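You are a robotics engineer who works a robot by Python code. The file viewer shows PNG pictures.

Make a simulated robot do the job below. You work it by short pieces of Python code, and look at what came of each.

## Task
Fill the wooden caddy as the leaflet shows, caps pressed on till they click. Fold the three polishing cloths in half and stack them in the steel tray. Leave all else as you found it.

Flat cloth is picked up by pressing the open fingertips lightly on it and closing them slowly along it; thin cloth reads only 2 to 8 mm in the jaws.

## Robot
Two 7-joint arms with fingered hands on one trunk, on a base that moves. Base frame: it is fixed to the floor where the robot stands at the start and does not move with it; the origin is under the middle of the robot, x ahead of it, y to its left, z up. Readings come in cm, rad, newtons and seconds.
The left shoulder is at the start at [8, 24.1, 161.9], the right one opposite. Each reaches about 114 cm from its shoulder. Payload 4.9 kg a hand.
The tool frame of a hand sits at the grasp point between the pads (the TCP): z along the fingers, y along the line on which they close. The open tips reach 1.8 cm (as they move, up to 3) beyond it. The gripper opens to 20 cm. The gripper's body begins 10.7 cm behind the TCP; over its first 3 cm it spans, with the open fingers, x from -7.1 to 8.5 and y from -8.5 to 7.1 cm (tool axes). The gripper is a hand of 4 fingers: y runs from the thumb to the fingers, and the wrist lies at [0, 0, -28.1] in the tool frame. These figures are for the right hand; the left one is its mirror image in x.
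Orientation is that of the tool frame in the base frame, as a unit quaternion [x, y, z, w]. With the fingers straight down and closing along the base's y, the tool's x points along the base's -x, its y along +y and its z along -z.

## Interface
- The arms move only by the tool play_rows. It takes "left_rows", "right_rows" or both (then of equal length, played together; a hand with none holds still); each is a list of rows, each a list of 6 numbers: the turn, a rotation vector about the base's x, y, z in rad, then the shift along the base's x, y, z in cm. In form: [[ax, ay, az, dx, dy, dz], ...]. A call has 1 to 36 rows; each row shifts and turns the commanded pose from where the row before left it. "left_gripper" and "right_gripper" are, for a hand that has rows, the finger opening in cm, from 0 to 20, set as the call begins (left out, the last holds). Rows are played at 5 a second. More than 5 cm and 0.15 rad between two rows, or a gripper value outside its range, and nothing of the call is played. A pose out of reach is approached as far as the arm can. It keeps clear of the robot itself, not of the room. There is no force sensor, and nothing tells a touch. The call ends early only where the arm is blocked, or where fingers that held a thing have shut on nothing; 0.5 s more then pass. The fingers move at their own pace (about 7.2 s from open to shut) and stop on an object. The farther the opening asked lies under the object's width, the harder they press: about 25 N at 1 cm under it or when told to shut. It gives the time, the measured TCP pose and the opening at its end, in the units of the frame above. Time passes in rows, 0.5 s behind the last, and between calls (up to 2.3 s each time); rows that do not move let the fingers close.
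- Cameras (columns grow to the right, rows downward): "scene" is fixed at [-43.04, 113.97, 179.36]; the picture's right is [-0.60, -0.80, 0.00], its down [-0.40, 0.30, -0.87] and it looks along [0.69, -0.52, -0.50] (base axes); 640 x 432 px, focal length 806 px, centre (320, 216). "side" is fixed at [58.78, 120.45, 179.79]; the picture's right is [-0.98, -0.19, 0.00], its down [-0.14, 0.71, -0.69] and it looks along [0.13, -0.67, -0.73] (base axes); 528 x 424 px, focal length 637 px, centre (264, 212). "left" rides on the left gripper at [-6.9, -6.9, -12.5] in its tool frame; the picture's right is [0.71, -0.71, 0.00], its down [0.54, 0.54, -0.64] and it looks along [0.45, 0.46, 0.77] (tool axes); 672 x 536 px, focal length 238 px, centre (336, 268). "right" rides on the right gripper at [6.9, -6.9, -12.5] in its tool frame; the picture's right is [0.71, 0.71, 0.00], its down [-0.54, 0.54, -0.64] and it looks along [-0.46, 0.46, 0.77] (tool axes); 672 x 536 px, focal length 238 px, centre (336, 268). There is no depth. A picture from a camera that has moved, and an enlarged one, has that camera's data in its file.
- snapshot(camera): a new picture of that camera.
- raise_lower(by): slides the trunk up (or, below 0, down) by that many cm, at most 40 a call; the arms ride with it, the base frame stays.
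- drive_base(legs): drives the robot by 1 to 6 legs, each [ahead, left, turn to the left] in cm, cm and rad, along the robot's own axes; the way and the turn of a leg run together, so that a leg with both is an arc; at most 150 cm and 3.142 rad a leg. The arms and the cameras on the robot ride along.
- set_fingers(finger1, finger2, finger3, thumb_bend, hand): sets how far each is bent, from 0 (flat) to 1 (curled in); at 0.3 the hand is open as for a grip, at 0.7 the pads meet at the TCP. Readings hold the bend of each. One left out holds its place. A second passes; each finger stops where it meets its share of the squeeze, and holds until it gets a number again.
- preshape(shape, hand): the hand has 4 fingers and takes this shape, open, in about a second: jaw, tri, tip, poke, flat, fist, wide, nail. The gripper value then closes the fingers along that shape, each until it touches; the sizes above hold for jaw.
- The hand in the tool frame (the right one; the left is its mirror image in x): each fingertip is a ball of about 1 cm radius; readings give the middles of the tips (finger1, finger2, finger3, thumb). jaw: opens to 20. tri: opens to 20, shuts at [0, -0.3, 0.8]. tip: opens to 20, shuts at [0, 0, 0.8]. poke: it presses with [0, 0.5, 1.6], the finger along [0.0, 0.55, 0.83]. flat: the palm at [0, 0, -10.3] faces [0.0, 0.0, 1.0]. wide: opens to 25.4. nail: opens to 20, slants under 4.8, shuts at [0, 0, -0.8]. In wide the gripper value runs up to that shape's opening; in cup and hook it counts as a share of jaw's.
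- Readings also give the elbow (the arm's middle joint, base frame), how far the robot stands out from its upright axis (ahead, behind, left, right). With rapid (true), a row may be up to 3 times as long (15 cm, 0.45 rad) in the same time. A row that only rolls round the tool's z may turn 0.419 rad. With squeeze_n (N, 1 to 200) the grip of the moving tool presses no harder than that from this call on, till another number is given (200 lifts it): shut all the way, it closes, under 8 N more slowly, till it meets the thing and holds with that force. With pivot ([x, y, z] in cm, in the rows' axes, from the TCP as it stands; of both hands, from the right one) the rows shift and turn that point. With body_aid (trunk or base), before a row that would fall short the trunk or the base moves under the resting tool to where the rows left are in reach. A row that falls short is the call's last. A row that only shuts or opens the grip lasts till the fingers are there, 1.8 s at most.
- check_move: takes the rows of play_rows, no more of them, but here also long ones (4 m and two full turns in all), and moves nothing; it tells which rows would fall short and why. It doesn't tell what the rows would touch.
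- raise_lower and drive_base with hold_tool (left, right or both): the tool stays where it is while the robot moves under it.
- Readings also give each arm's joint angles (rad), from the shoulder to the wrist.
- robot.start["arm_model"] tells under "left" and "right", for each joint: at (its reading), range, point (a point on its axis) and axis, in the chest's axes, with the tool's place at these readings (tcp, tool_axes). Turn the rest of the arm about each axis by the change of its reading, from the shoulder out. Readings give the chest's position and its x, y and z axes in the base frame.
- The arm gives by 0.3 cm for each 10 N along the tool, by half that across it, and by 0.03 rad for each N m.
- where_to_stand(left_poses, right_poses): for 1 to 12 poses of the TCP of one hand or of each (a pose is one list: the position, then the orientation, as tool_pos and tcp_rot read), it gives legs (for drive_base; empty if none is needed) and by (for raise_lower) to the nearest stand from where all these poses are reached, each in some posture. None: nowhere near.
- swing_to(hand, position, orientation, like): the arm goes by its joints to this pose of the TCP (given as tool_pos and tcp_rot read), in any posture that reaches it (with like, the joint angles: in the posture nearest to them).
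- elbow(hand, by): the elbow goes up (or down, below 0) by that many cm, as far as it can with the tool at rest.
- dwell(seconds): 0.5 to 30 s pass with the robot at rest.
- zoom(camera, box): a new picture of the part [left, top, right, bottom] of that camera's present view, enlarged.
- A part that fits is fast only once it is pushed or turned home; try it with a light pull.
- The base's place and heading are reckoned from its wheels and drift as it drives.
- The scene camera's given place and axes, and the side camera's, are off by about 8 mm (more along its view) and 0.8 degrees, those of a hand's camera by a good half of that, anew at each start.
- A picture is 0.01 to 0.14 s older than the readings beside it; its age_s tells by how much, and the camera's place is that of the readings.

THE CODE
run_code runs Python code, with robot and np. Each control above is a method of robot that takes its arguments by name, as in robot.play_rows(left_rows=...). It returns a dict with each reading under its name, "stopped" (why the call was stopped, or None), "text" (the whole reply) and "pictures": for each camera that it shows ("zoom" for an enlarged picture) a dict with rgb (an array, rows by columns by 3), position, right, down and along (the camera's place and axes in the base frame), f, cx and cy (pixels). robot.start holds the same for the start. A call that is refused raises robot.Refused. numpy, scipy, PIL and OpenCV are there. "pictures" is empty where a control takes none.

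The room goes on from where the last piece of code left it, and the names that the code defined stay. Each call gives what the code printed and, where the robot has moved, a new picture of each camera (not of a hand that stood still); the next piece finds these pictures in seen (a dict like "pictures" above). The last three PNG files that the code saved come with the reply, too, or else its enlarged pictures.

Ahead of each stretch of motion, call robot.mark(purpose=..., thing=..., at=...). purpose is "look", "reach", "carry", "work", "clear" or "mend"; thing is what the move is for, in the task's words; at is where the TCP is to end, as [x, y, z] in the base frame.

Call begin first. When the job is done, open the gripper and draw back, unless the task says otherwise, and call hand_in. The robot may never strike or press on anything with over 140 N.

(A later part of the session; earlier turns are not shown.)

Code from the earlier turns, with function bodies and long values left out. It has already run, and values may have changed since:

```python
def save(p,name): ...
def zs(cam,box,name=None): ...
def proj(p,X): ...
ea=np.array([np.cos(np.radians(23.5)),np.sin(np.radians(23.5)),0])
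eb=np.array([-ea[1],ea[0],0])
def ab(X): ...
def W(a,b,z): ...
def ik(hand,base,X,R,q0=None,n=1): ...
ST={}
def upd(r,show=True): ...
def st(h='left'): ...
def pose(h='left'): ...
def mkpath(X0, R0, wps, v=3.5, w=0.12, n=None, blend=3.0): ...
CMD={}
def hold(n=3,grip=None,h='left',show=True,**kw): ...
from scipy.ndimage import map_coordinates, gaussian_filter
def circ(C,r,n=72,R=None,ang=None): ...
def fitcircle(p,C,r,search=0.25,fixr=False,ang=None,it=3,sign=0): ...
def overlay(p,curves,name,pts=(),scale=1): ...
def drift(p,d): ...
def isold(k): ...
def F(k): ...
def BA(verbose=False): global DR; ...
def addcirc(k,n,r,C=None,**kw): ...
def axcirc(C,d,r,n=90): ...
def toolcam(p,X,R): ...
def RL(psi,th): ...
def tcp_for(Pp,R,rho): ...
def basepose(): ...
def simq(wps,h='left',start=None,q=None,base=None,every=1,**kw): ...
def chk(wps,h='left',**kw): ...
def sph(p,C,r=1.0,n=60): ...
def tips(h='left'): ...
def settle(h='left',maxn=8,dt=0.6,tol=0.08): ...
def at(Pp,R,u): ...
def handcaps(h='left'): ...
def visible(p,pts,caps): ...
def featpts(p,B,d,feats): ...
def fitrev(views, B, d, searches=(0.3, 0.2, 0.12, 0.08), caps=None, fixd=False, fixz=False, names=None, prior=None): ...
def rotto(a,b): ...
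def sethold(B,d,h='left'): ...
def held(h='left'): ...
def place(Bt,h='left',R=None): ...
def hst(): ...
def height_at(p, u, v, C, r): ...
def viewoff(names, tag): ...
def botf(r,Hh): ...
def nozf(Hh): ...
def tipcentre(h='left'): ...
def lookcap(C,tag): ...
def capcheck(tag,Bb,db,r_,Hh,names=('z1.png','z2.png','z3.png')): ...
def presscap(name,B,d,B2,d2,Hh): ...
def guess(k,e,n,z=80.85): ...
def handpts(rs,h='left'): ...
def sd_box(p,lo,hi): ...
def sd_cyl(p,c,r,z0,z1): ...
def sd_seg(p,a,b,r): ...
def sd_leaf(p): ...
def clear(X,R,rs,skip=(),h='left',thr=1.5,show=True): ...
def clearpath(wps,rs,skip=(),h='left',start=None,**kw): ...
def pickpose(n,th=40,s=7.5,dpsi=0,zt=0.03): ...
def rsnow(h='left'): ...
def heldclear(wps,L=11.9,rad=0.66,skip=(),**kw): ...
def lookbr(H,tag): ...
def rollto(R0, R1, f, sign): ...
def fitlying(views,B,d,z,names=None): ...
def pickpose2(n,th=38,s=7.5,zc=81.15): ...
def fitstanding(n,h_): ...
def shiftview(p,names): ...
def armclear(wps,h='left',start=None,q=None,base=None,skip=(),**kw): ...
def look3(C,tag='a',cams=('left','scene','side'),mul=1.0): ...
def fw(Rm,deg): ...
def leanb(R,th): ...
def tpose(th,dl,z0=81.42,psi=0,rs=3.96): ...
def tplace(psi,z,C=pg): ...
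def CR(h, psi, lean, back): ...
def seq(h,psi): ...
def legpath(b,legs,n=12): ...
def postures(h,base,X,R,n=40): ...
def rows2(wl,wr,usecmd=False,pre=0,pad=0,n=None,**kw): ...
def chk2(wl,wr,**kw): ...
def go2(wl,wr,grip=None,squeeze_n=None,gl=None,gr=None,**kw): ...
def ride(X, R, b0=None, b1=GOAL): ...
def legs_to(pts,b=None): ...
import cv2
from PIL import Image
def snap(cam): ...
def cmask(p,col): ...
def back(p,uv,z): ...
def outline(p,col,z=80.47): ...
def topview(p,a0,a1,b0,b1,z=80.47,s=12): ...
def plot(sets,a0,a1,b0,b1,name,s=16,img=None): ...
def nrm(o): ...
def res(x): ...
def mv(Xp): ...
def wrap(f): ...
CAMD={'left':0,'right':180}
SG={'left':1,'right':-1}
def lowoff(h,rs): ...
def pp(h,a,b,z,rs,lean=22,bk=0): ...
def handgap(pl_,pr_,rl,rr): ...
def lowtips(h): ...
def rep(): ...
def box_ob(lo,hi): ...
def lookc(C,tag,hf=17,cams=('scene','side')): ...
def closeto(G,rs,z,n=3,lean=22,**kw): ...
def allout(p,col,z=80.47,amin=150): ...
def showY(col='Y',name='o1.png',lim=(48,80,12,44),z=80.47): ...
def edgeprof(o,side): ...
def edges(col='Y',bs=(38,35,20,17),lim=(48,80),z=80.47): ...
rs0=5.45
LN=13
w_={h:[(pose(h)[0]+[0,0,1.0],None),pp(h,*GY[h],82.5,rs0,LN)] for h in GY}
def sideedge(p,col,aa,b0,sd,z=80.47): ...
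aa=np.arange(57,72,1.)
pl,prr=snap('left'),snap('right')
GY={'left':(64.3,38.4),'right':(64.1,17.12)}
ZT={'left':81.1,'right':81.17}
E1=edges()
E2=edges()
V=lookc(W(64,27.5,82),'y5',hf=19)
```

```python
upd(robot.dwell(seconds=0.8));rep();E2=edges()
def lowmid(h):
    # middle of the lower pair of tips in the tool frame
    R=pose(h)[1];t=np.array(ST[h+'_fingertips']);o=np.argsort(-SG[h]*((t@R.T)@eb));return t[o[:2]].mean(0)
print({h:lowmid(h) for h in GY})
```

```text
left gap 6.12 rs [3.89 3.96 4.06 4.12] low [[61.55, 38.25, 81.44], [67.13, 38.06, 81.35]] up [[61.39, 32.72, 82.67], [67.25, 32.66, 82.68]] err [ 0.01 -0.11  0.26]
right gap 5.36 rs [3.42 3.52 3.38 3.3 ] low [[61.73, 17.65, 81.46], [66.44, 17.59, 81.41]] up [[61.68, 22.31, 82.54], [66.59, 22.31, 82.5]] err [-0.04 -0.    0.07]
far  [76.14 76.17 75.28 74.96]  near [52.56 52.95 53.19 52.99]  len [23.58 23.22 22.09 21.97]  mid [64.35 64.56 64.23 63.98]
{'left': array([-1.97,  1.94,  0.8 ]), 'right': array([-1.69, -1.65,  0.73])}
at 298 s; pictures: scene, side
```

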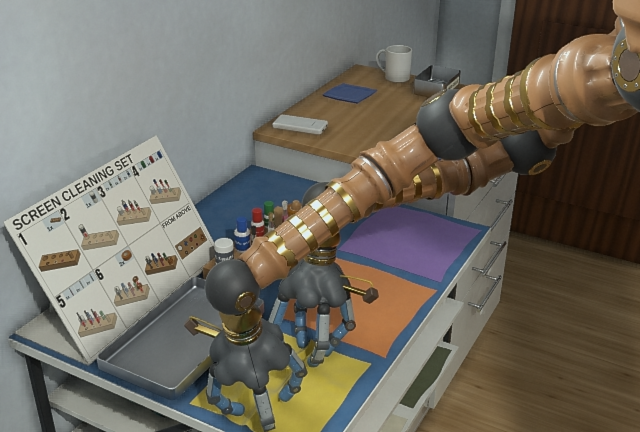

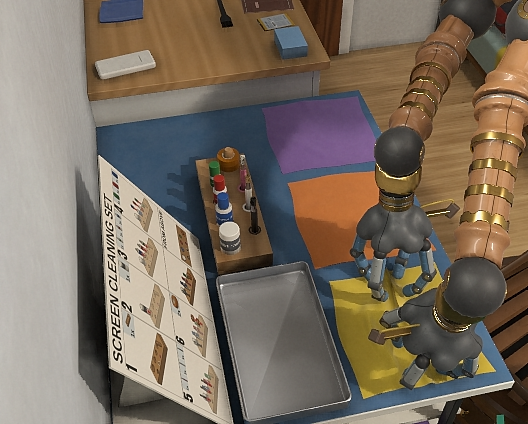

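```python
def gather(G,ZT,sq=5,maxit=12,v0=0.25,endr=1.95,lead=0.7):
    Rr={h:CMD[h][1] for h in G};prev={h:None for h in G};still=0
    for it in range(maxit):
        w={};mv_=0
        for h in G:
            m=lowmid(h);u=np.array([m[0],m[1],0]);rr=np.linalg.norm(u);u/=rr
            v=v0 if prev[h] is None else float(np.clip(prev[h]-rr,0,0.5));mv_=max(mv_,v);prev[h]=rr
            pr_=m-u*min(lead*v,max(rr-1.1,0))
            w[h]=[(W(*G[h],ZT[h])-Rr[h]@pr_,Rr[h])]
        rsm=[np.mean([np.hypot(*t[:2]) for t in ST[h+'_fingertips']]) for h in G]
        still=still+1 if mv_<0.05 else 0
        if still>=2 or (max(rsm)<endr and mv_<0.12): break
        a,b=rows2(w['left'],w['right'],usecmd=True,n=1)
        r=upd(robot.play_rows(left_rows=a,right_rows=b,left_gripper=0,right_gripper=0,squeeze_n=sq))
        for h in G: CMD[h]=(pose(h)[0],Rr[h]) if r['stopped'] else w[h][0]
        print(ST['time'],*[(ST[h+'_finger_gap'],lowtips(h)[0].round(2).tolist(),'tz %.2f e %.2f'%(lowmid(h)[2],(pose(h)[0]-CMD[h][0])[2])) for h in G])
GY={'left':(64.33,38.15),'right':(64.1,17.5)}
gather(GY,{'left':81.12,'right':81.19});rep();edges()
V=lookc(W(64,27.5,82),'y6',hf=19)
```

```text
299.0 (5.05, [[61.63, 38.15, 81.44], [67.04, 38.19, 81.48]], 'tz 0.77 e 0.26') (5.17, [[61.73, 17.48, 81.38], [66.12, 17.48, 81.55]], 'tz 0.57 e 0.11')
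299.7 (2.66, [[62.43, 37.84, 81.47], [66.08, 37.82, 81.46]], 'tz 0.77 e 0.24') (4.83, [[61.76, 17.44, 81.48], [65.82, 17.52, 81.53]], 'tz 0.51 e 0.24')
300.7 (0.0, [[63.44, 37.52, 81.47], [65.63, 37.6, 81.49]], 'tz 0.89 e 0.34') (4.37, [[61.94, 17.47, 81.48], [65.62, 17.56, 81.48]], 'tz 0.53 e 0.27')
301.5 (0.0, [[63.49, 37.54, 81.5], [65.37, 37.71, 81.45]], 'tz 1.12 e 0.54') (3.91, [[62.25, 17.47, 81.45], [65.54, 17.52, 81.44]], 'tz 0.54 e 0.24')
302.3 (0.0, [[63.45, 37.72, 81.5], [65.33, 37.9, 81.45]], 'tz 1.12 e 0.36') (3.5, [[62.31, 17.41, 81.55], [65.35, 17.44, 81.57]], 'tz 0.45 e 0.29')
303.1 (0.0, [[63.65, 37.83, 81.46], [65.32, 37.9, 81.45]], 'tz 1.12 e 0.36') (3.19, [[62.4, 17.4, 81.42], [65.22, 17.52, 81.55]], 'tz 0.54 e 0.38')
303.8 (0.0, [[63.64, 37.84, 81.46], [65.32, 37.9, 81.45]], 'tz 1.12 e 0.34') (2.85, [[62.68, 17.6, 81.51], [65.25, 17.65, 81.55]], 'tz 0.50 e 0.26')
304.2 (0.0, [[63.42, 37.75, 81.53], [65.31, 37.93, 81.45]], 'tz 1.10 e 0.34') (2.81, [[62.63, 17.53, 81.41], [65.3, 17.6, 81.51]], 'tz 0.50 e 0.29')
left gap 0.0 rs [1.28 0.94 1.12 0.99] low [[63.42, 37.75, 81.53], [65.31, 37.93, 81.45]] up [[63.53, 36.48, 82.1], [64.96, 36.56, 81.55]] err [ 0.13 -0.24  0.34]
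right gap 2.81 rs [1.58 1.77 1.78 1.83] low [[62.63, 17.53, 81.41], [65.3, 17.6, 81.51]] up [[62.88, 19.85, 82.08], [65.16, 20.03, 81.93]] err [-0.18  0.14  0.29]
far  [74.91 74.94 74.09 73.71]  near [53.68 53.91 53.79 53.51]  len [21.23 21.03 20.31 20.19]  mid [64.3  64.43 63.94 63.61]
at 304 s; pictures: scene, right, left, side, 819_zoom.png, 821_zoom.png
```

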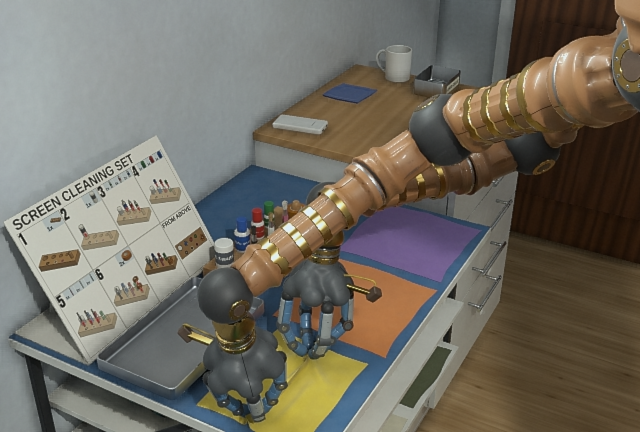

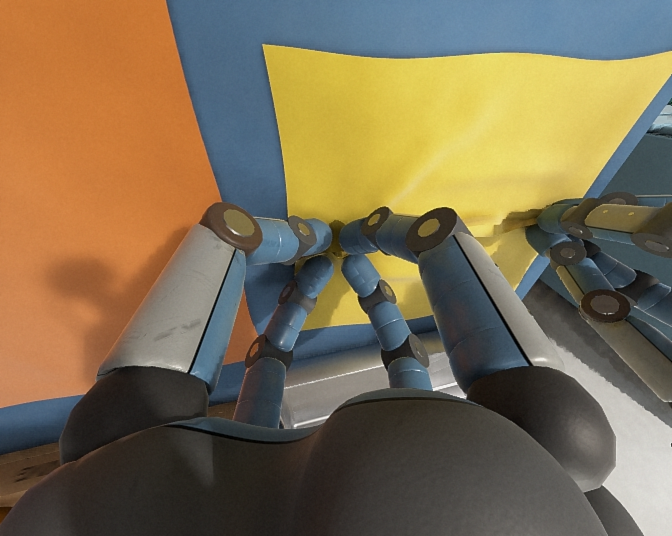

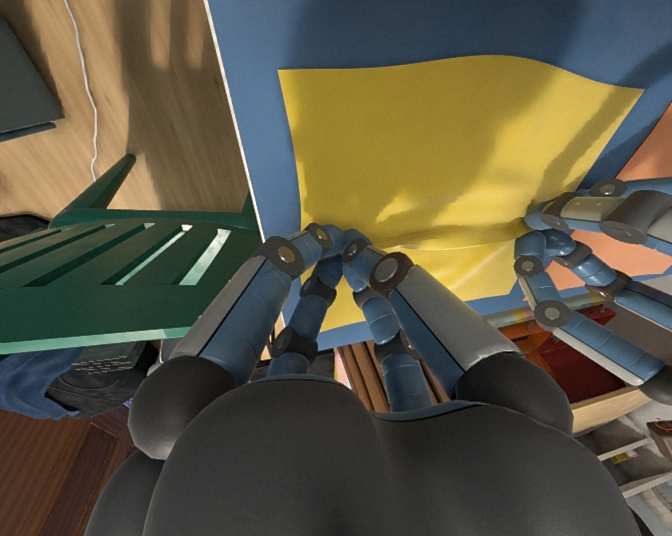

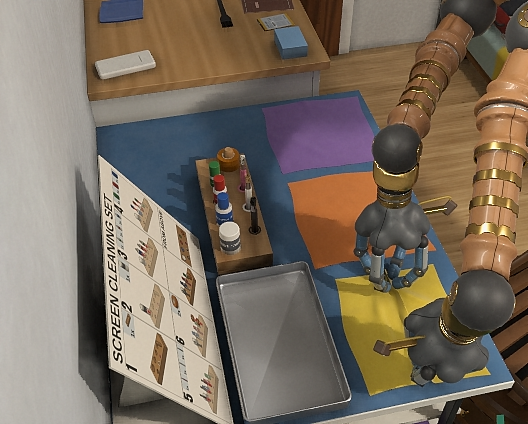

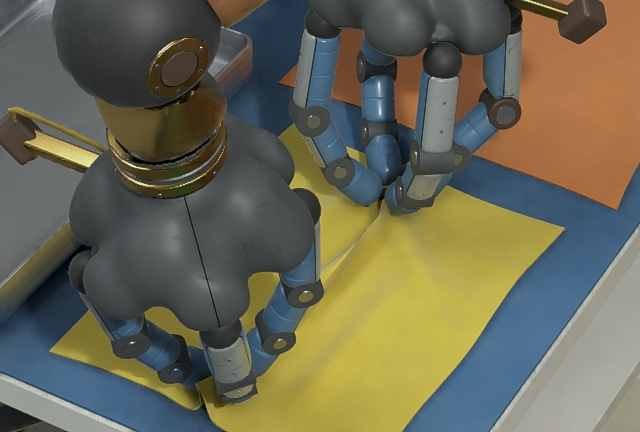

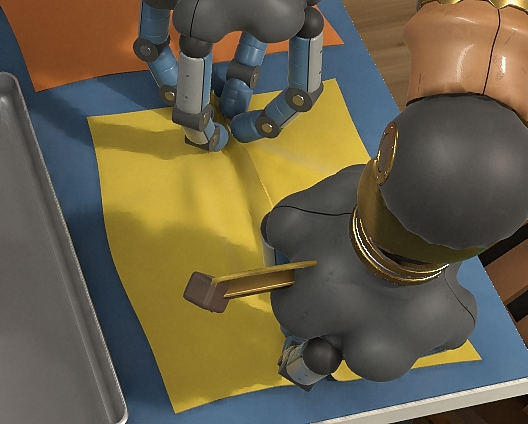

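```python
zs('left',[270,195,400,299]);zs('right',[270,195,400,299]);zs('left',[470,180,600,284]);
p=snap('scene');u,v=proj(p,W(64,38,81.5));zs('scene',[int(u-53),360,int(u+53),432]);
```

```text
at 304 s; pictures: 824_zoom.png, 825_zoom.png, 827_zoom.png
```

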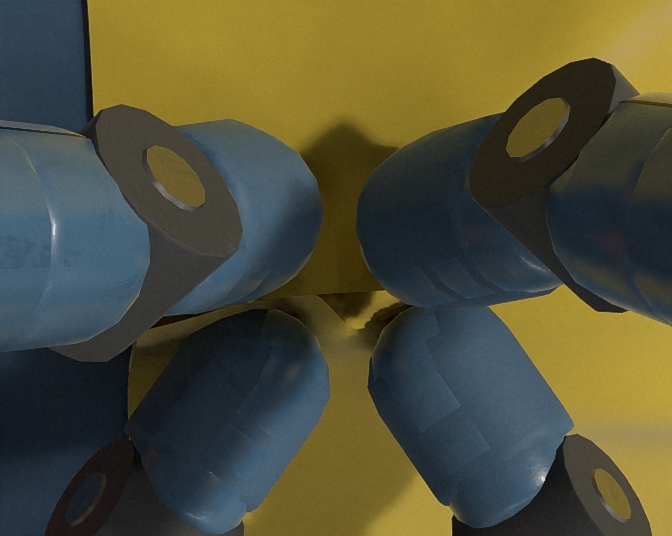

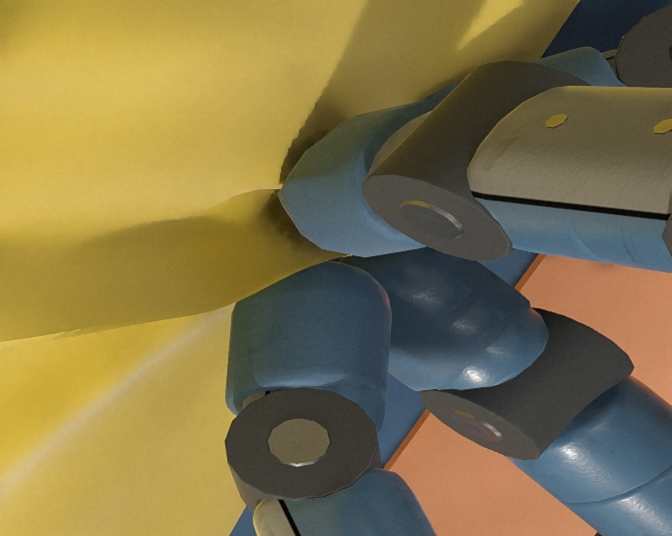

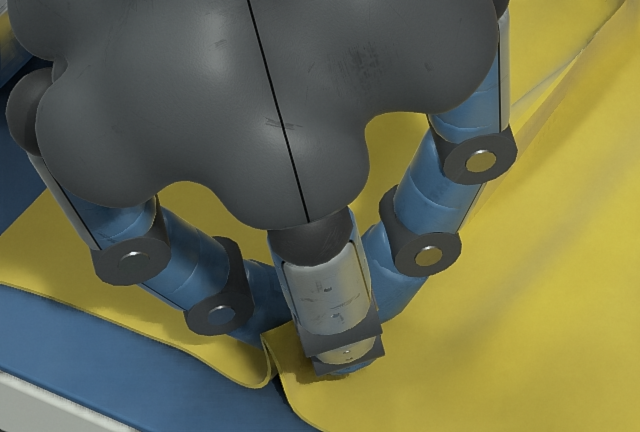

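```python
zs('left',[270,195,400,299]);zs('right',[480,170,610,274]);
```

```text
at 304 s; pictures: 828_zoom.png, 829_zoom.png
```

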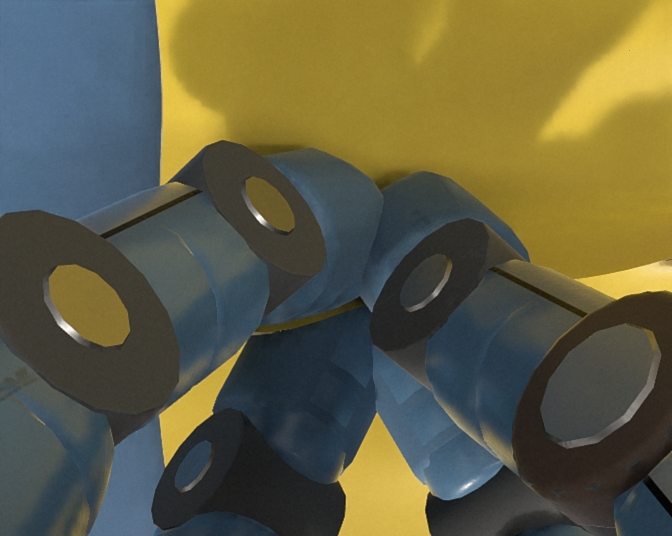

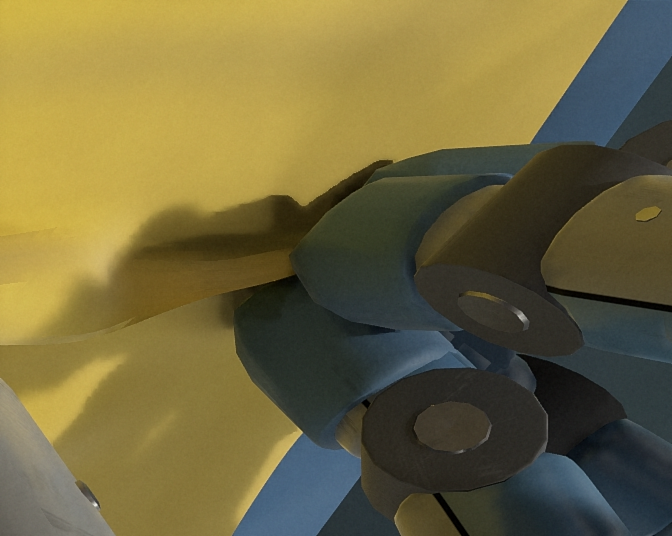

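```python
w_={h:[(CMD[h][0]+[0,0,0.5],None),(CMD[h][0]+[0,0,5.3],None)] for h in GY}
robot.mark(purpose='work',thing='yellow polishing cloth',at=list(w_['left'][-1][0]))
go2(w_['left'],w_['right'],usecmd=True,v=0.8,pre=1);rep()
V=lookc(W(64,27.5,84),'y7',hf=19)
```

```text
STOPPED: stopped in row 9 (right hand): the held thing left the tool; the commanded pose is now the measured one
t 306.4 left [43.69, 60.17, 87.12] ab [64.06 37.76 87.12] [-0.557, 0.822, -0.113, -0.02] gap 0.0 jaw bend [0.67, 0.67, 0.69, 0.7]
  tips [[-1.24, -0.12, 1.09], [0.2, 1.14, 1.21], [1.18, 0.13, 1.04], [0.0, -0.87, 1.23]] q [-0.761, 1.121, 2.009, 1.649, -0.948, -1.424, 1.199] el [35.7, 28.0, 130.9] base [-0.11, 10.93, 0.456] chest [0.95, 11.4, 151.95]
t 306.4 right [51.47, 42.56, 86.59] ab [64.17 18.51 86.59] [0.187, 0.976, 0.094, -0.062] gap 0.34 jaw bend [0.69, 0.68, 0.68, 0.69]
  tips [[1.34, 0.03, 0.88], [0.11, 1.37, 1.06], [-1.37, 0.0, 0.76], [-0.01, -1.22, 0.86]] q [0.478, 0.562, -1.374, 1.538, 0.677, -1.459, 0.166] el [42.7, -3.5, 114.6] base [-0.11, 10.93, 0.456] chest [0.95, 11.4, 151.95]
left gap 0.0 rs [1.25 1.16 1.19 0.87] low [[63.12, 38.13, 85.79], [65.03, 38.28, 85.88]] up [[63.13, 36.8, 86.27], [64.67, 36.88, 86.06]] err [-0.03 -0.01 -0.54]
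right gap 0.34 rs [1.34 1.37 1.37 1.22] low [[63.32, 17.85, 85.55], [65.14, 17.73, 85.64]] up [[63.25, 19.65, 85.95], [65.07, 19.76, 85.79]] err [ 0.04  0.02 -0.64]
at 307 s; pictures: scene, right, left, side, 832_zoom.png, 834_zoom.png
```

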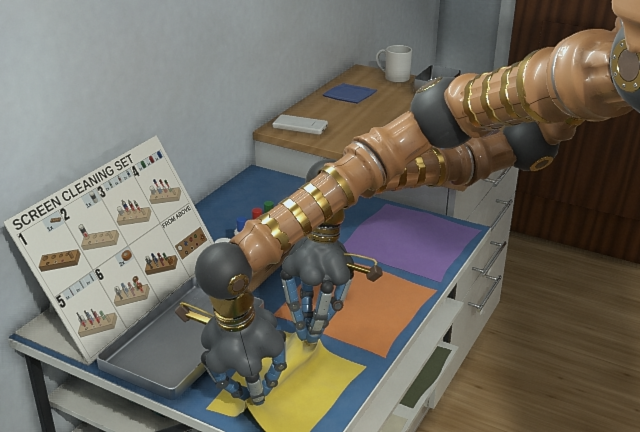

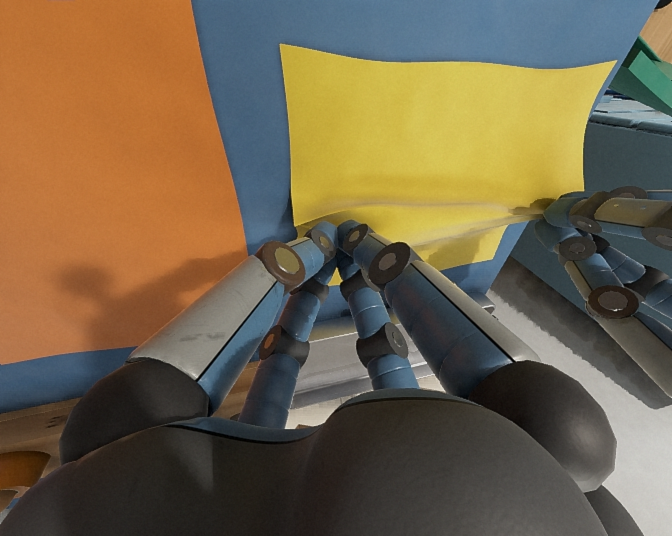

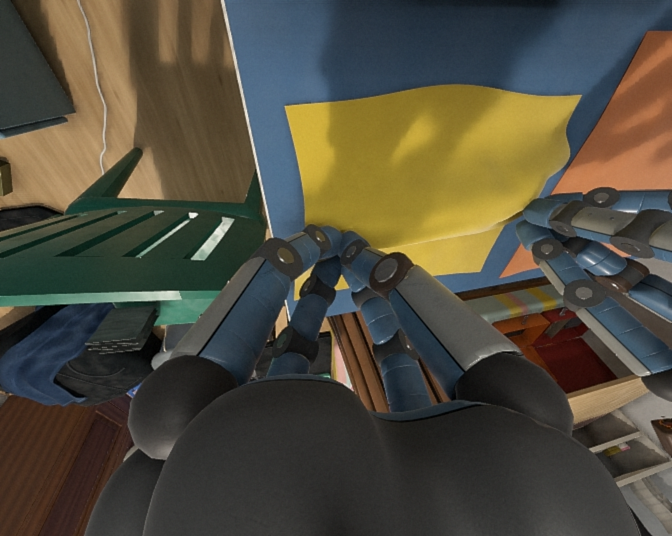

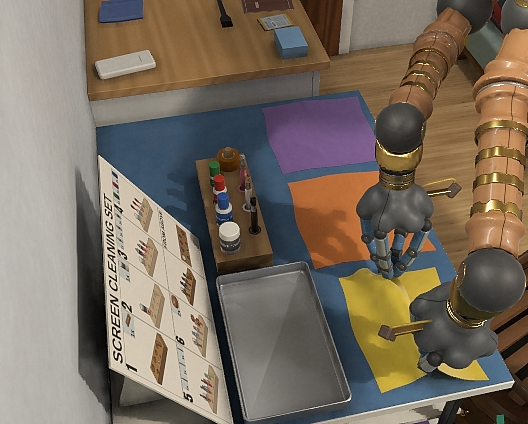

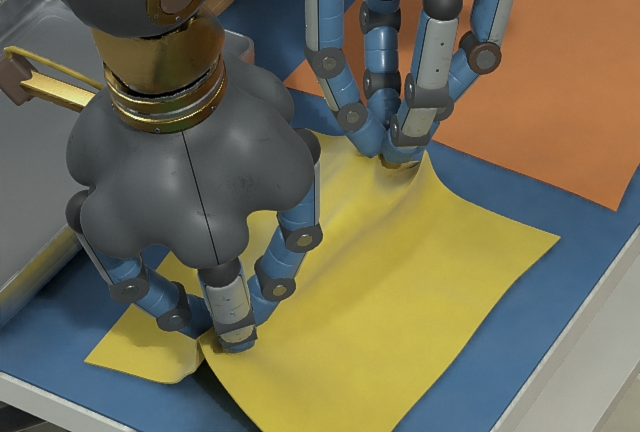

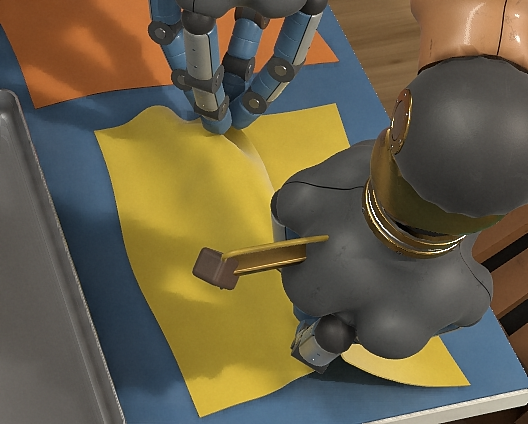

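```python
showY(lim=(50,78,11,43));edges(bs=(38,35,24,20,17.5))
pl,prr=snap('left'),snap('right')
zs('right',[240,20,440,300],'o2.png');zs('left',[440,60,640,300],'o3.png');
```

```text
far  [73.19 73.24 73.22 72.65 72.56]  near [54.46 54.51 54.21 53.86 53.51]  len [18.73 18.73 19.01 18.79 19.04]  mid [63.83 63.87 63.71 63.25 63.03]
at 310 s; pictures: o1.png, o2.png, o3.png
```

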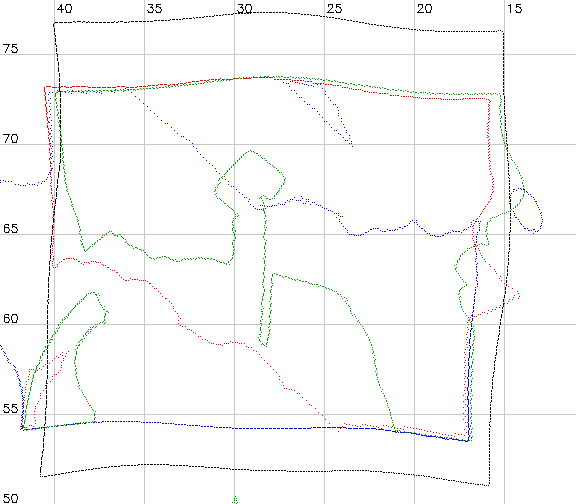

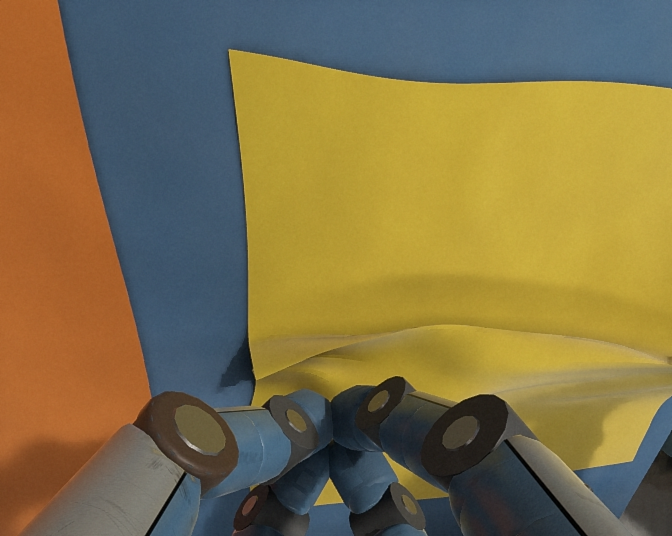

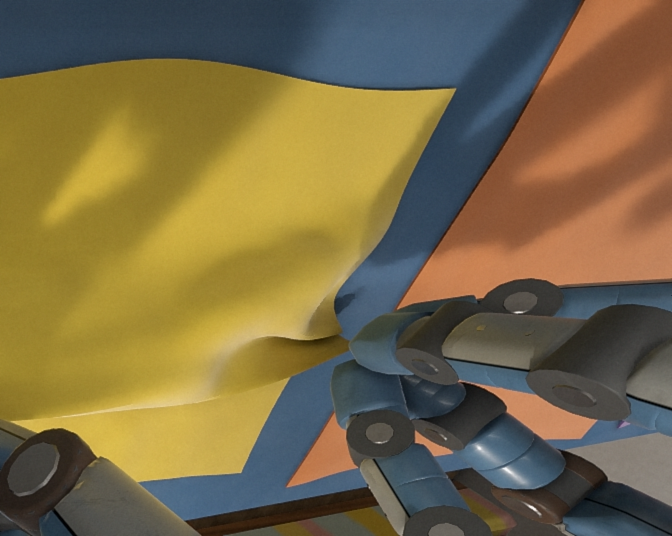

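```python
def sideview(p,b,a0,a1,z0,z1,s=28):
    Z,A=np.meshgrid(np.linspace(z1,z0,int((z1-z0)*s)),np.linspace(a0,a1,int((a1-a0)*s)),indexing='ij')
    pts=A[...,None]*ea+b*eb+Z[...,None]*np.array([0,0,1.]);uv=proj(p,pts.reshape(-1,3)).reshape(*A.shape,2).astype(np.float32)-0.5
    im=cv2.remap(np.ascontiguousarray(np.asarray(p['rgb'],np.uint8)),uv[...,0],uv[...,1],cv2.INTER_LINEAR)
    for a in range(int(np.ceil(a0)),int(a1)+1):
        x=int((a-a0)*s);cv2.line(im,(x,im.shape[0]-6),(x,im.shape[0]),(255,255,255))
        if a%2==0: cv2.putText(im,str(a),(x-8,im.shape[0]-8),0,0.38,(255,255,255))
    for z in range(int(np.ceil(z0)),int(z1)+1):
        y=int((z1-z)*s);cv2.line(im,(0,y),(6,y),(255,255,255));cv2.putText(im,str(z),(8,y+4),0,0.38,(255,255,255))
    return im
V=lookc(W(64,17,83),'y8',hf=13,cams=('scene','side','left'))
Image.fromarray(np.concatenate([sideview(p,16.6,52,75,79,88) for p in V],0)).save('o1.png')
save(V[0],'o2.png');rep()
```

```text
left gap 0.0 rs [1.25 1.16 1.19 0.87] low [[63.12, 38.13, 85.79], [65.03, 38.28, 85.88]] up [[63.13, 36.8, 86.27], [64.67, 36.88, 86.06]] err [-0.03 -0.01 -0.54]
right gap 0.34 rs [1.34 1.37 1.37 1.22] low [[63.32, 17.85, 85.55], [65.14, 17.73, 85.64]] up [[63.25, 19.65, 85.95], [65.07, 19.76, 85.79]] err [ 0.04  0.02 -0.64]
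at 313 s; pictures: o1.png, o2.png
```

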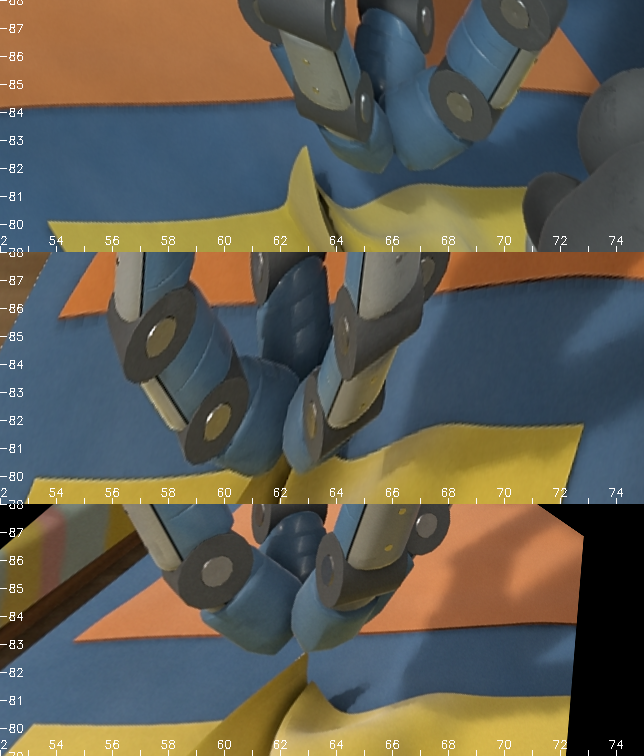

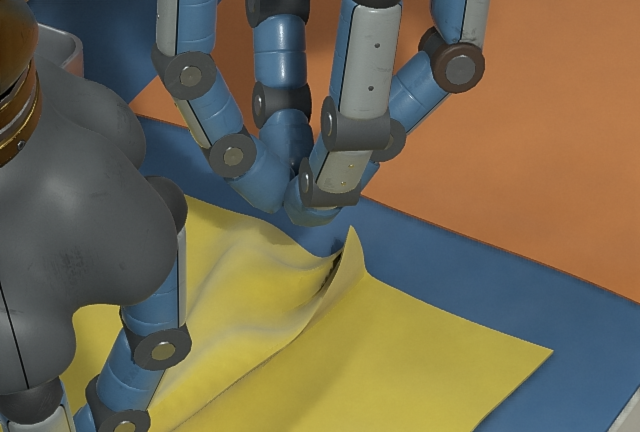

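```python
def playh(w,n=None,usecmd=True,grip=None,**kw):
    # w: {hand: waypoints}; plays one or both hands
    mk={k:kw.pop(k) for k in('v','w','blend') if k in kw};pre=kw.pop('pre',0);pad=kw.pop('pad',0)
    s0={h:(CMD[h] if usecmd else pose(h)) for h in w}
    if n is None: n=max(len(mkpath(*s0[h],w[h],**mk)) for h in w)
    rows={h:[[0.]*6]*pre+mkpath(*s0[h],w[h],n=n,**mk)+[[0.]*6]*pad for h in w};i=0
    while i<n+pre+pad:
        a={h+'_rows':rows[h][i:i+36] for h in w};i+=36
        if grip is not None: a.update({h+'_gripper':(grip[h] if isinstance(grip,dict) else grip) for h in w})
        r=upd(robot.play_rows(**a,**kw))
        if r['stopped']: break
    for h in w:
        Rl=s0[h][1]
        for X,R in w[h]: Rl=Rl if R is None else R
        CMD[h]=pose(h) if r['stopped'] else (np.array(w[h][-1][0],float),Rl)
    return r
def gather(G,ZT,sq=5,maxit=14,v0=0.25,lead=0.7,up=0.3):
    Rr={h:CMD[h][1] for h in G};prev={h:None for h in G};done={h:0 for h in G}
    for it in range(maxit):
        w={}
        for h in G:
            m=lowmid(h);u=np.array([m[0],m[1],0]);rr=np.linalg.norm(u);u/=rr
            v=v0 if prev[h] is None else float(np.clip(prev[h]-rr,0,0.6));prev[h]=rr
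            pr_=m-u*min(lead*v,max(rr-1.0,0));dz=up if rr<1.45 else 0
            w[h]=[(W(*G[h],ZT[h]+dz)-Rr[h]@pr_,Rr[h])]
            if ST[h+'_finger_gap']<0.45: done[h]+=1
        if min(done.values())>=2: break
        playh(w,n=1,grip=0,squeeze_n=sq)
        print(ST['time'],*[(ST[h+'_finger_gap'],lowtips(h)[0].round(2).tolist(),'tz %.2f e %.2f'%(lowmid(h)[2],(pose(h)[0]-CMD[h][0])[2])) for h in G])
for h in GY: CMD[h]=pose(h)
GR={'right':(63.1,18.85)};rs1=4.4
robot.mark(purpose='mend',thing='yellow polishing cloth',at=list(pp('right',*GR['right'],81.4,1.4,LN)[0]))
print(handgap(pose('left'),pp('right',*GR['right'],82,rs1,LN),1.3,rs1))
playh({'right':[pp('right',*GR['right'],84.3,rs1,LN)]},n=8,grip=2*rs1-2);rep()
playh({'right':[pp('right',*GR['right'],81.19,rs1,LN)]},n=5);rep()
V=lookc(W(64,20,83),'y9',hf=13)
```

```text
5.9966477231268
left gap 0.0 rs [1.25 1.25 1.19 0.87] low [[63.01, 38.18, 85.64], [65.01, 38.32, 85.87]] up [[63.11, 36.84, 86.27], [64.66, 36.92, 86.05]] err [-0.02  0.04 -0.01]
right gap 6.99 rs [4.39 4.43 4.42 4.39] low [[59.93, 18.89, 84.29], [66.25, 18.87, 84.32]] up [[60.0, 24.93, 85.68], [66.19, 24.94, 85.73]] err [-0.03 -0.   -0.01]
left gap 0.0 rs [1.25 1.25 1.19 0.87] low [[62.99, 38.17, 85.65], [64.98, 38.3, 85.88]] up [[63.09, 36.82, 86.27], [64.63, 36.9, 86.06]] err [-0.05  0.02  0.  ]
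right gap 6.95 rs [4.18 4.16 4.19 4.27] low [[60.05, 18.82, 81.51], [66.02, 18.94, 81.54]] up [[60.07, 24.69, 82.79], [65.96, 24.69, 82.81]] err [-0.07 -0.05  0.19]
at 318 s; pictures: scene, right, side, 853_zoom.png, 855_zoom.png
```

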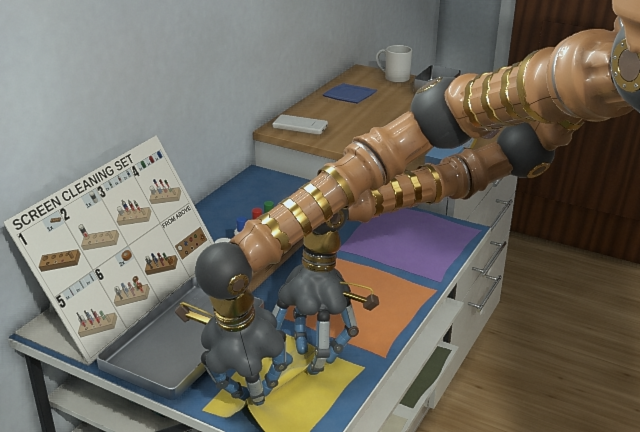

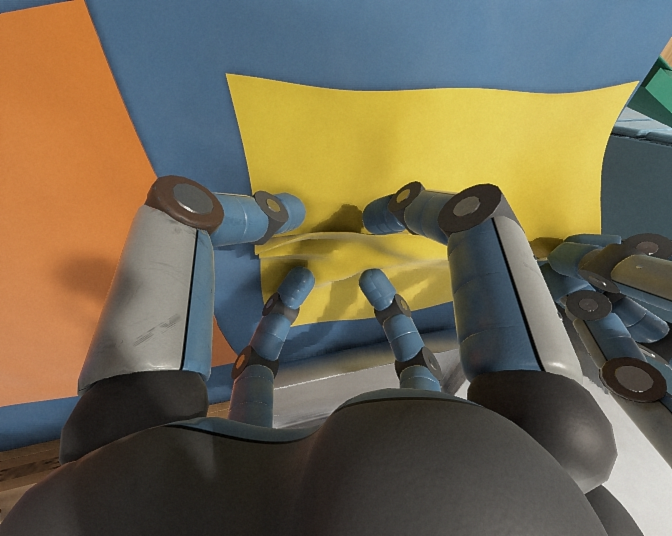

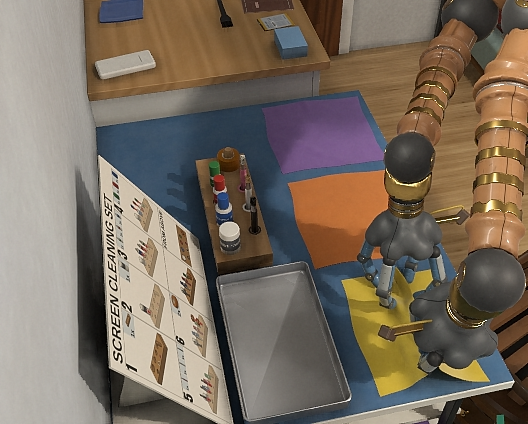

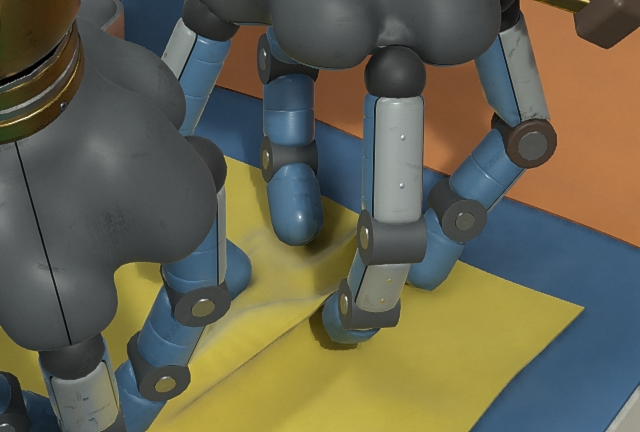

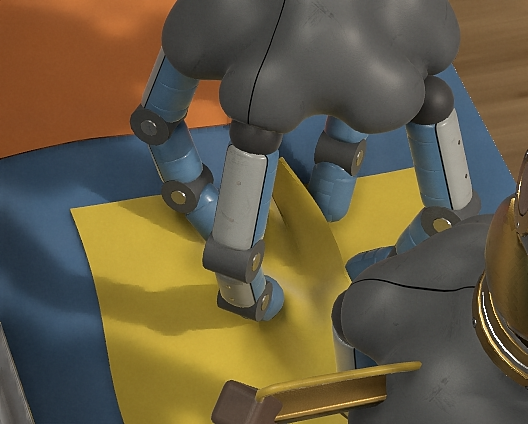

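```python
edges(bs=(38,35,24,20,18.5))
robot.mark(purpose='work',thing='yellow polishing cloth',at=list(pp('right',*GR['right'],81.4,1.4,LN)[0]))
gather(GR,{'right':81.25},sq=7.5,maxit=16);rep();edges(bs=(38,35,24,20,18.5))
V=lookc(W(64,20,83),'y10',hf=13);zs('right',[270,195,400,299]);
```

```text
far  [73.25 73.29 73.2  72.64 72.54]  near [54.44 54.49 54.22 53.86 53.65]  len [18.8  18.81 18.98 18.78 18.9 ]  mid [63.84 63.89 63.71 63.25 63.1 ]
320.8 (5.89, [[60.72, 19.26, 81.54], [65.17, 19.51, 81.74]], 'tz 0.43 e -0.01')
321.6 (4.75, [[61.3, 18.91, 81.47], [64.8, 18.99, 81.53]], 'tz 0.38 e 0.19')
322.4 (4.22, [[61.32, 18.79, 81.46], [64.35, 18.96, 81.42]], 'tz 0.40 e 0.23')
323.1 (3.84, [[61.45, 18.73, 81.5], [64.42, 19.02, 81.56]], 'tz 0.38 e 0.27')
323.9 (3.38, [[61.66, 18.87, 81.5], [64.22, 19.13, 81.69]], 'tz 0.33 e 0.26')
324.6 (3.0, [[61.86, 18.83, 81.45], [64.25, 19.07, 81.72]], 'tz 0.41 e 0.13')
325.3 (2.51, [[62.05, 18.96, 81.55], [64.23, 19.28, 81.62]], 'tz 0.47 e 0.06')
326.1 (2.36, [[62.06, 18.86, 81.51], [64.08, 19.12, 81.75]], 'tz 0.47 e 0.07')
326.7 (2.17, [[62.1, 18.88, 81.51], [64.26, 19.16, 81.74]], 'tz 0.47 e 0.08')
327.1 (2.17, [[62.08, 18.83, 81.49], [64.24, 19.12, 81.73]], 'tz 0.47 e 0.06')
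327.4 (2.13, [[62.04, 18.85, 81.5], [64.2, 19.14, 81.74]], 'tz 0.47 e 0.07')
327.7 (2.13, [[62.04, 18.85, 81.5], [64.2, 19.14, 81.74]], 'tz 0.47 e 0.07')
328.0 (2.13, [[62.04, 18.85, 81.5], [64.2, 19.14, 81.74]], 'tz 0.47 e 0.07')
328.3 (2.13, [[62.04, 18.85, 81.5], [64.2, 19.14, 81.74]], 'tz 0.47 e 0.07')
328.6 (2.13, [[62.04, 18.85, 81.5], [64.2, 19.14, 81.74]], 'tz 0.47 e 0.07')
328.9 (2.13, [[62.04, 18.85, 81.5], [64.2, 19.14, 81.74]], 'tz 0.47 e 0.07')
left gap 0.0 rs [1.25 1.14 1.18 0.82] low [[63.11, 38.01, 85.72], [65.02, 38.18, 85.82]] up [[63.23, 36.61, 86.29], [64.63, 36.84, 86.09]] err [-0.01 -0.09 -0.06]
right gap 2.13 rs [1.16 1.77 1.3  1.55] low [[62.04, 18.85, 81.5], [64.2, 19.14, 81.74]] up [[62.25, 20.59, 82.13], [64.16, 21.31, 82.1]] err [0.02 0.14 0.07]
far  [71.28 71.54 72.32 71.85 71.79]  near [54.79 54.94 55.33 55.44 55.41]  len [16.49 16.6  16.98 16.41 16.39]  mid [63.03 63.24 63.82 63.64 63.6 ]
at 329 s; pictures: scene, right, side, 878_zoom.png, 880_zoom.png, 881_zoom.png
```

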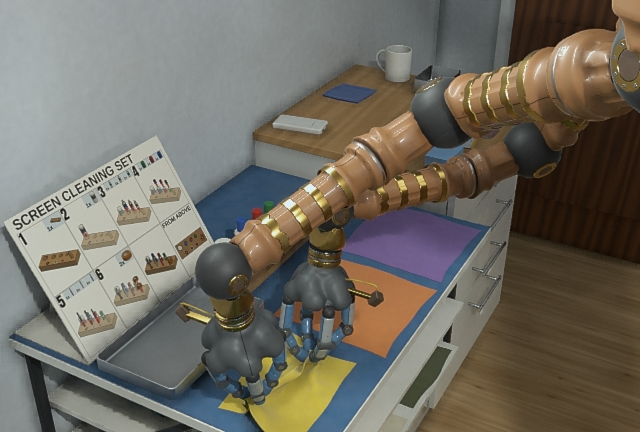

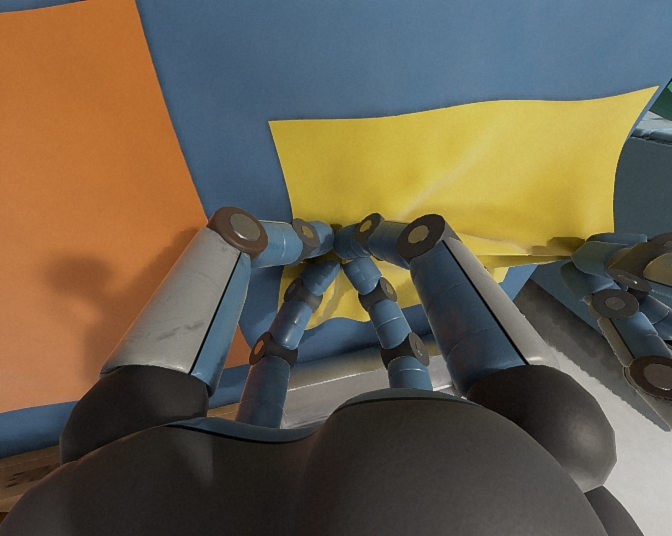

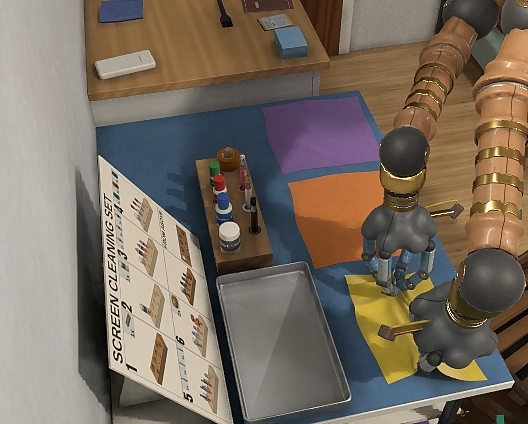

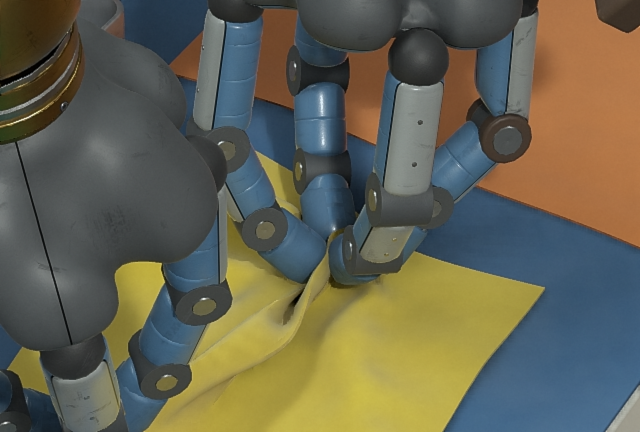

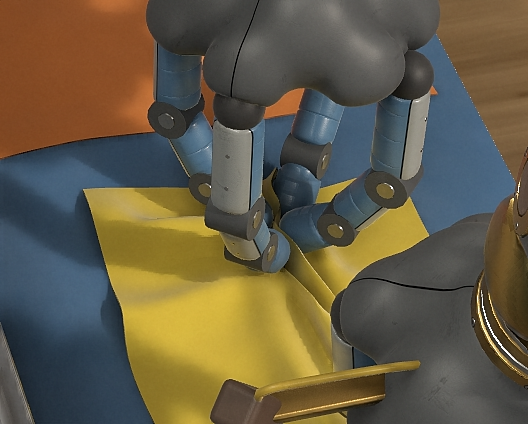

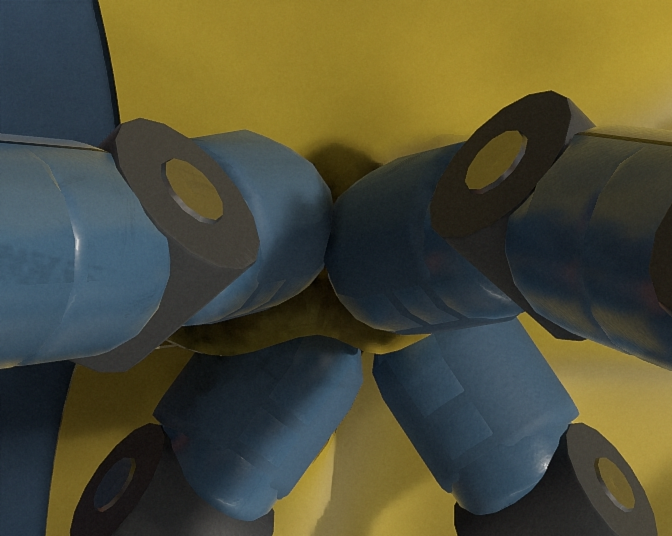

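```python
LM={h:lowmid(h) for h in GY}
def cp(h,a,b,z,lean=None,bk=0):
    R=CR(h,CAMD[h],LN if lean is None else lean,bk);return (W(a,b,z)-R@LM[h],R)
w_={'left':[cp('left',64.0,38.1,86.3),cp('left',65,37.5,91),cp('left',67,36.7,96)],'right':[cp('right',63.3,18.8,83.9),cp('right',65,17.2,88.6),cp('right',67,16.2,93.6)]}
robot.mark(purpose='work',thing='yellow polishing cloth',at=list(w_['left'][-1][0]))
playh(w_,v=1.2,blend=1.5);rep()
V=lookc(W(67,26.5,88),'y11',hf=21)
```

```text
left gap 0.0 rs [1.25 1.25 1.25 0.75] low [[66.02, 36.61, 95.75], [67.99, 36.7, 95.98]] up [[66.05, 35.21, 96.44], [67.62, 35.46, 96.14]] err [ 0.04 -0.08 -0.07]
right gap 1.63 rs [1.28 1.4  1.37 1.64] low [[65.9, 16.0, 93.3], [68.14, 16.24, 93.5]] up [[66.14, 17.94, 93.84], [68.07, 18.09, 93.75]] err [ 0.06 -0.05 -0.01]
at 332 s; pictures: scene, right, left, side, 885_zoom.png, 887_zoom.png
```

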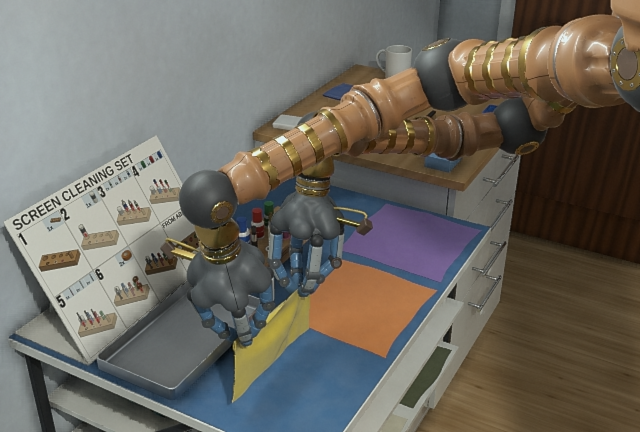

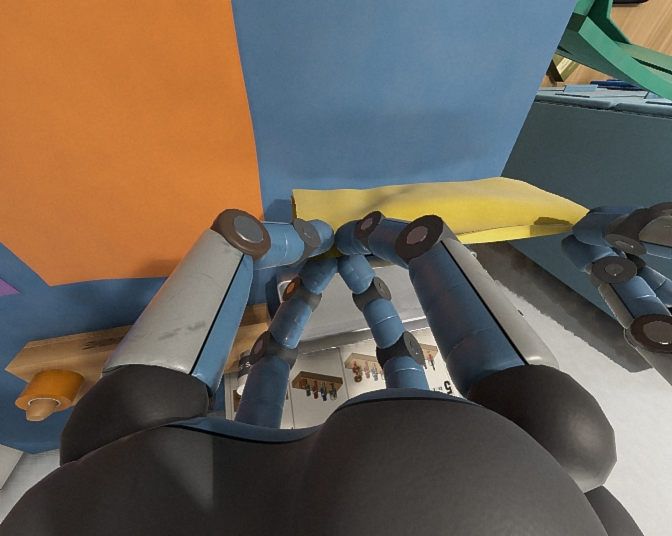

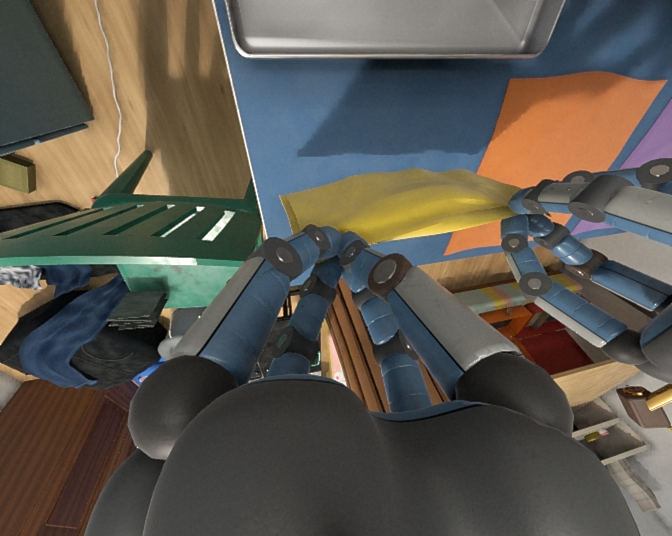

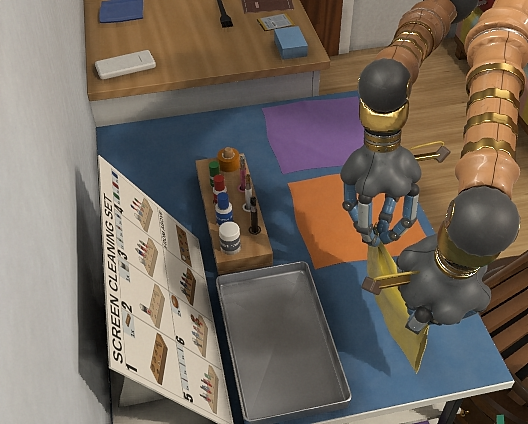

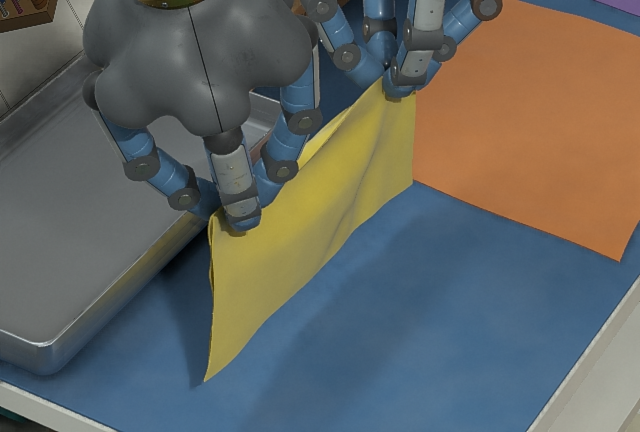

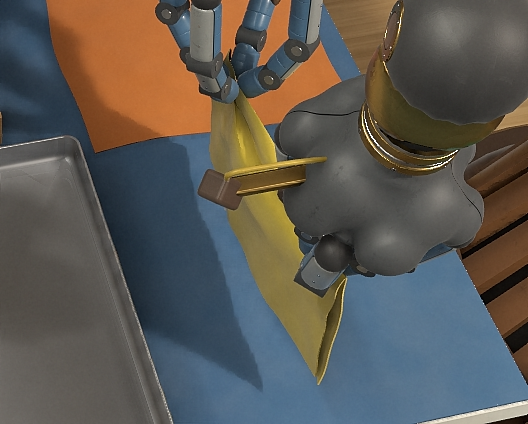

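```python
def tri(*obs):
    A=np.zeros((3,3));b=np.zeros(3);rs_=[]
    for p,u,v in obs:
        d=np.array(p['along'])+(u-p['cx'])/p['f']*np.array(p['right'])+(v-p['cy'])/p['f']*np.array(p['down']);d/=np.linalg.norm(d);M=np.eye(3)-np.outer(d,d);A+=M;b+=M@p['position'];rs_.append((M,np.array(p['position'])))
    X=np.linalg.solve(A,b);print(ab(X),'res',[round(float(np.linalg.norm(M@(X-o))),2) for M,o in rs_]);return ab(X)
pl,prr=snap('left'),snap('right')
tri((V[0],205,381),(V[1],319,384),(pl,279,196))
tri((V[0],413,181),(prr,293,189))
tri((V[0],211,217),(V[1],346,278))
Image.fromarray(np.concatenate([sideview(p,38.9,58,78,80,98,s=22) for p in V],1)).save('o1.png')
zs('right',[270,150,400,254],'o2.png');zs('left',[250,150,560,280],'o3.png');
```

```text
[67.24 40.   84.56] res [0.02, 0.05, 0.04]
[66.47 15.13 83.35] res [0.03, 0.03]
[66.85 38.75 96.81] res [0.08, 0.08]
at 336 s; pictures: o1.png, o2.png, o3.png
```

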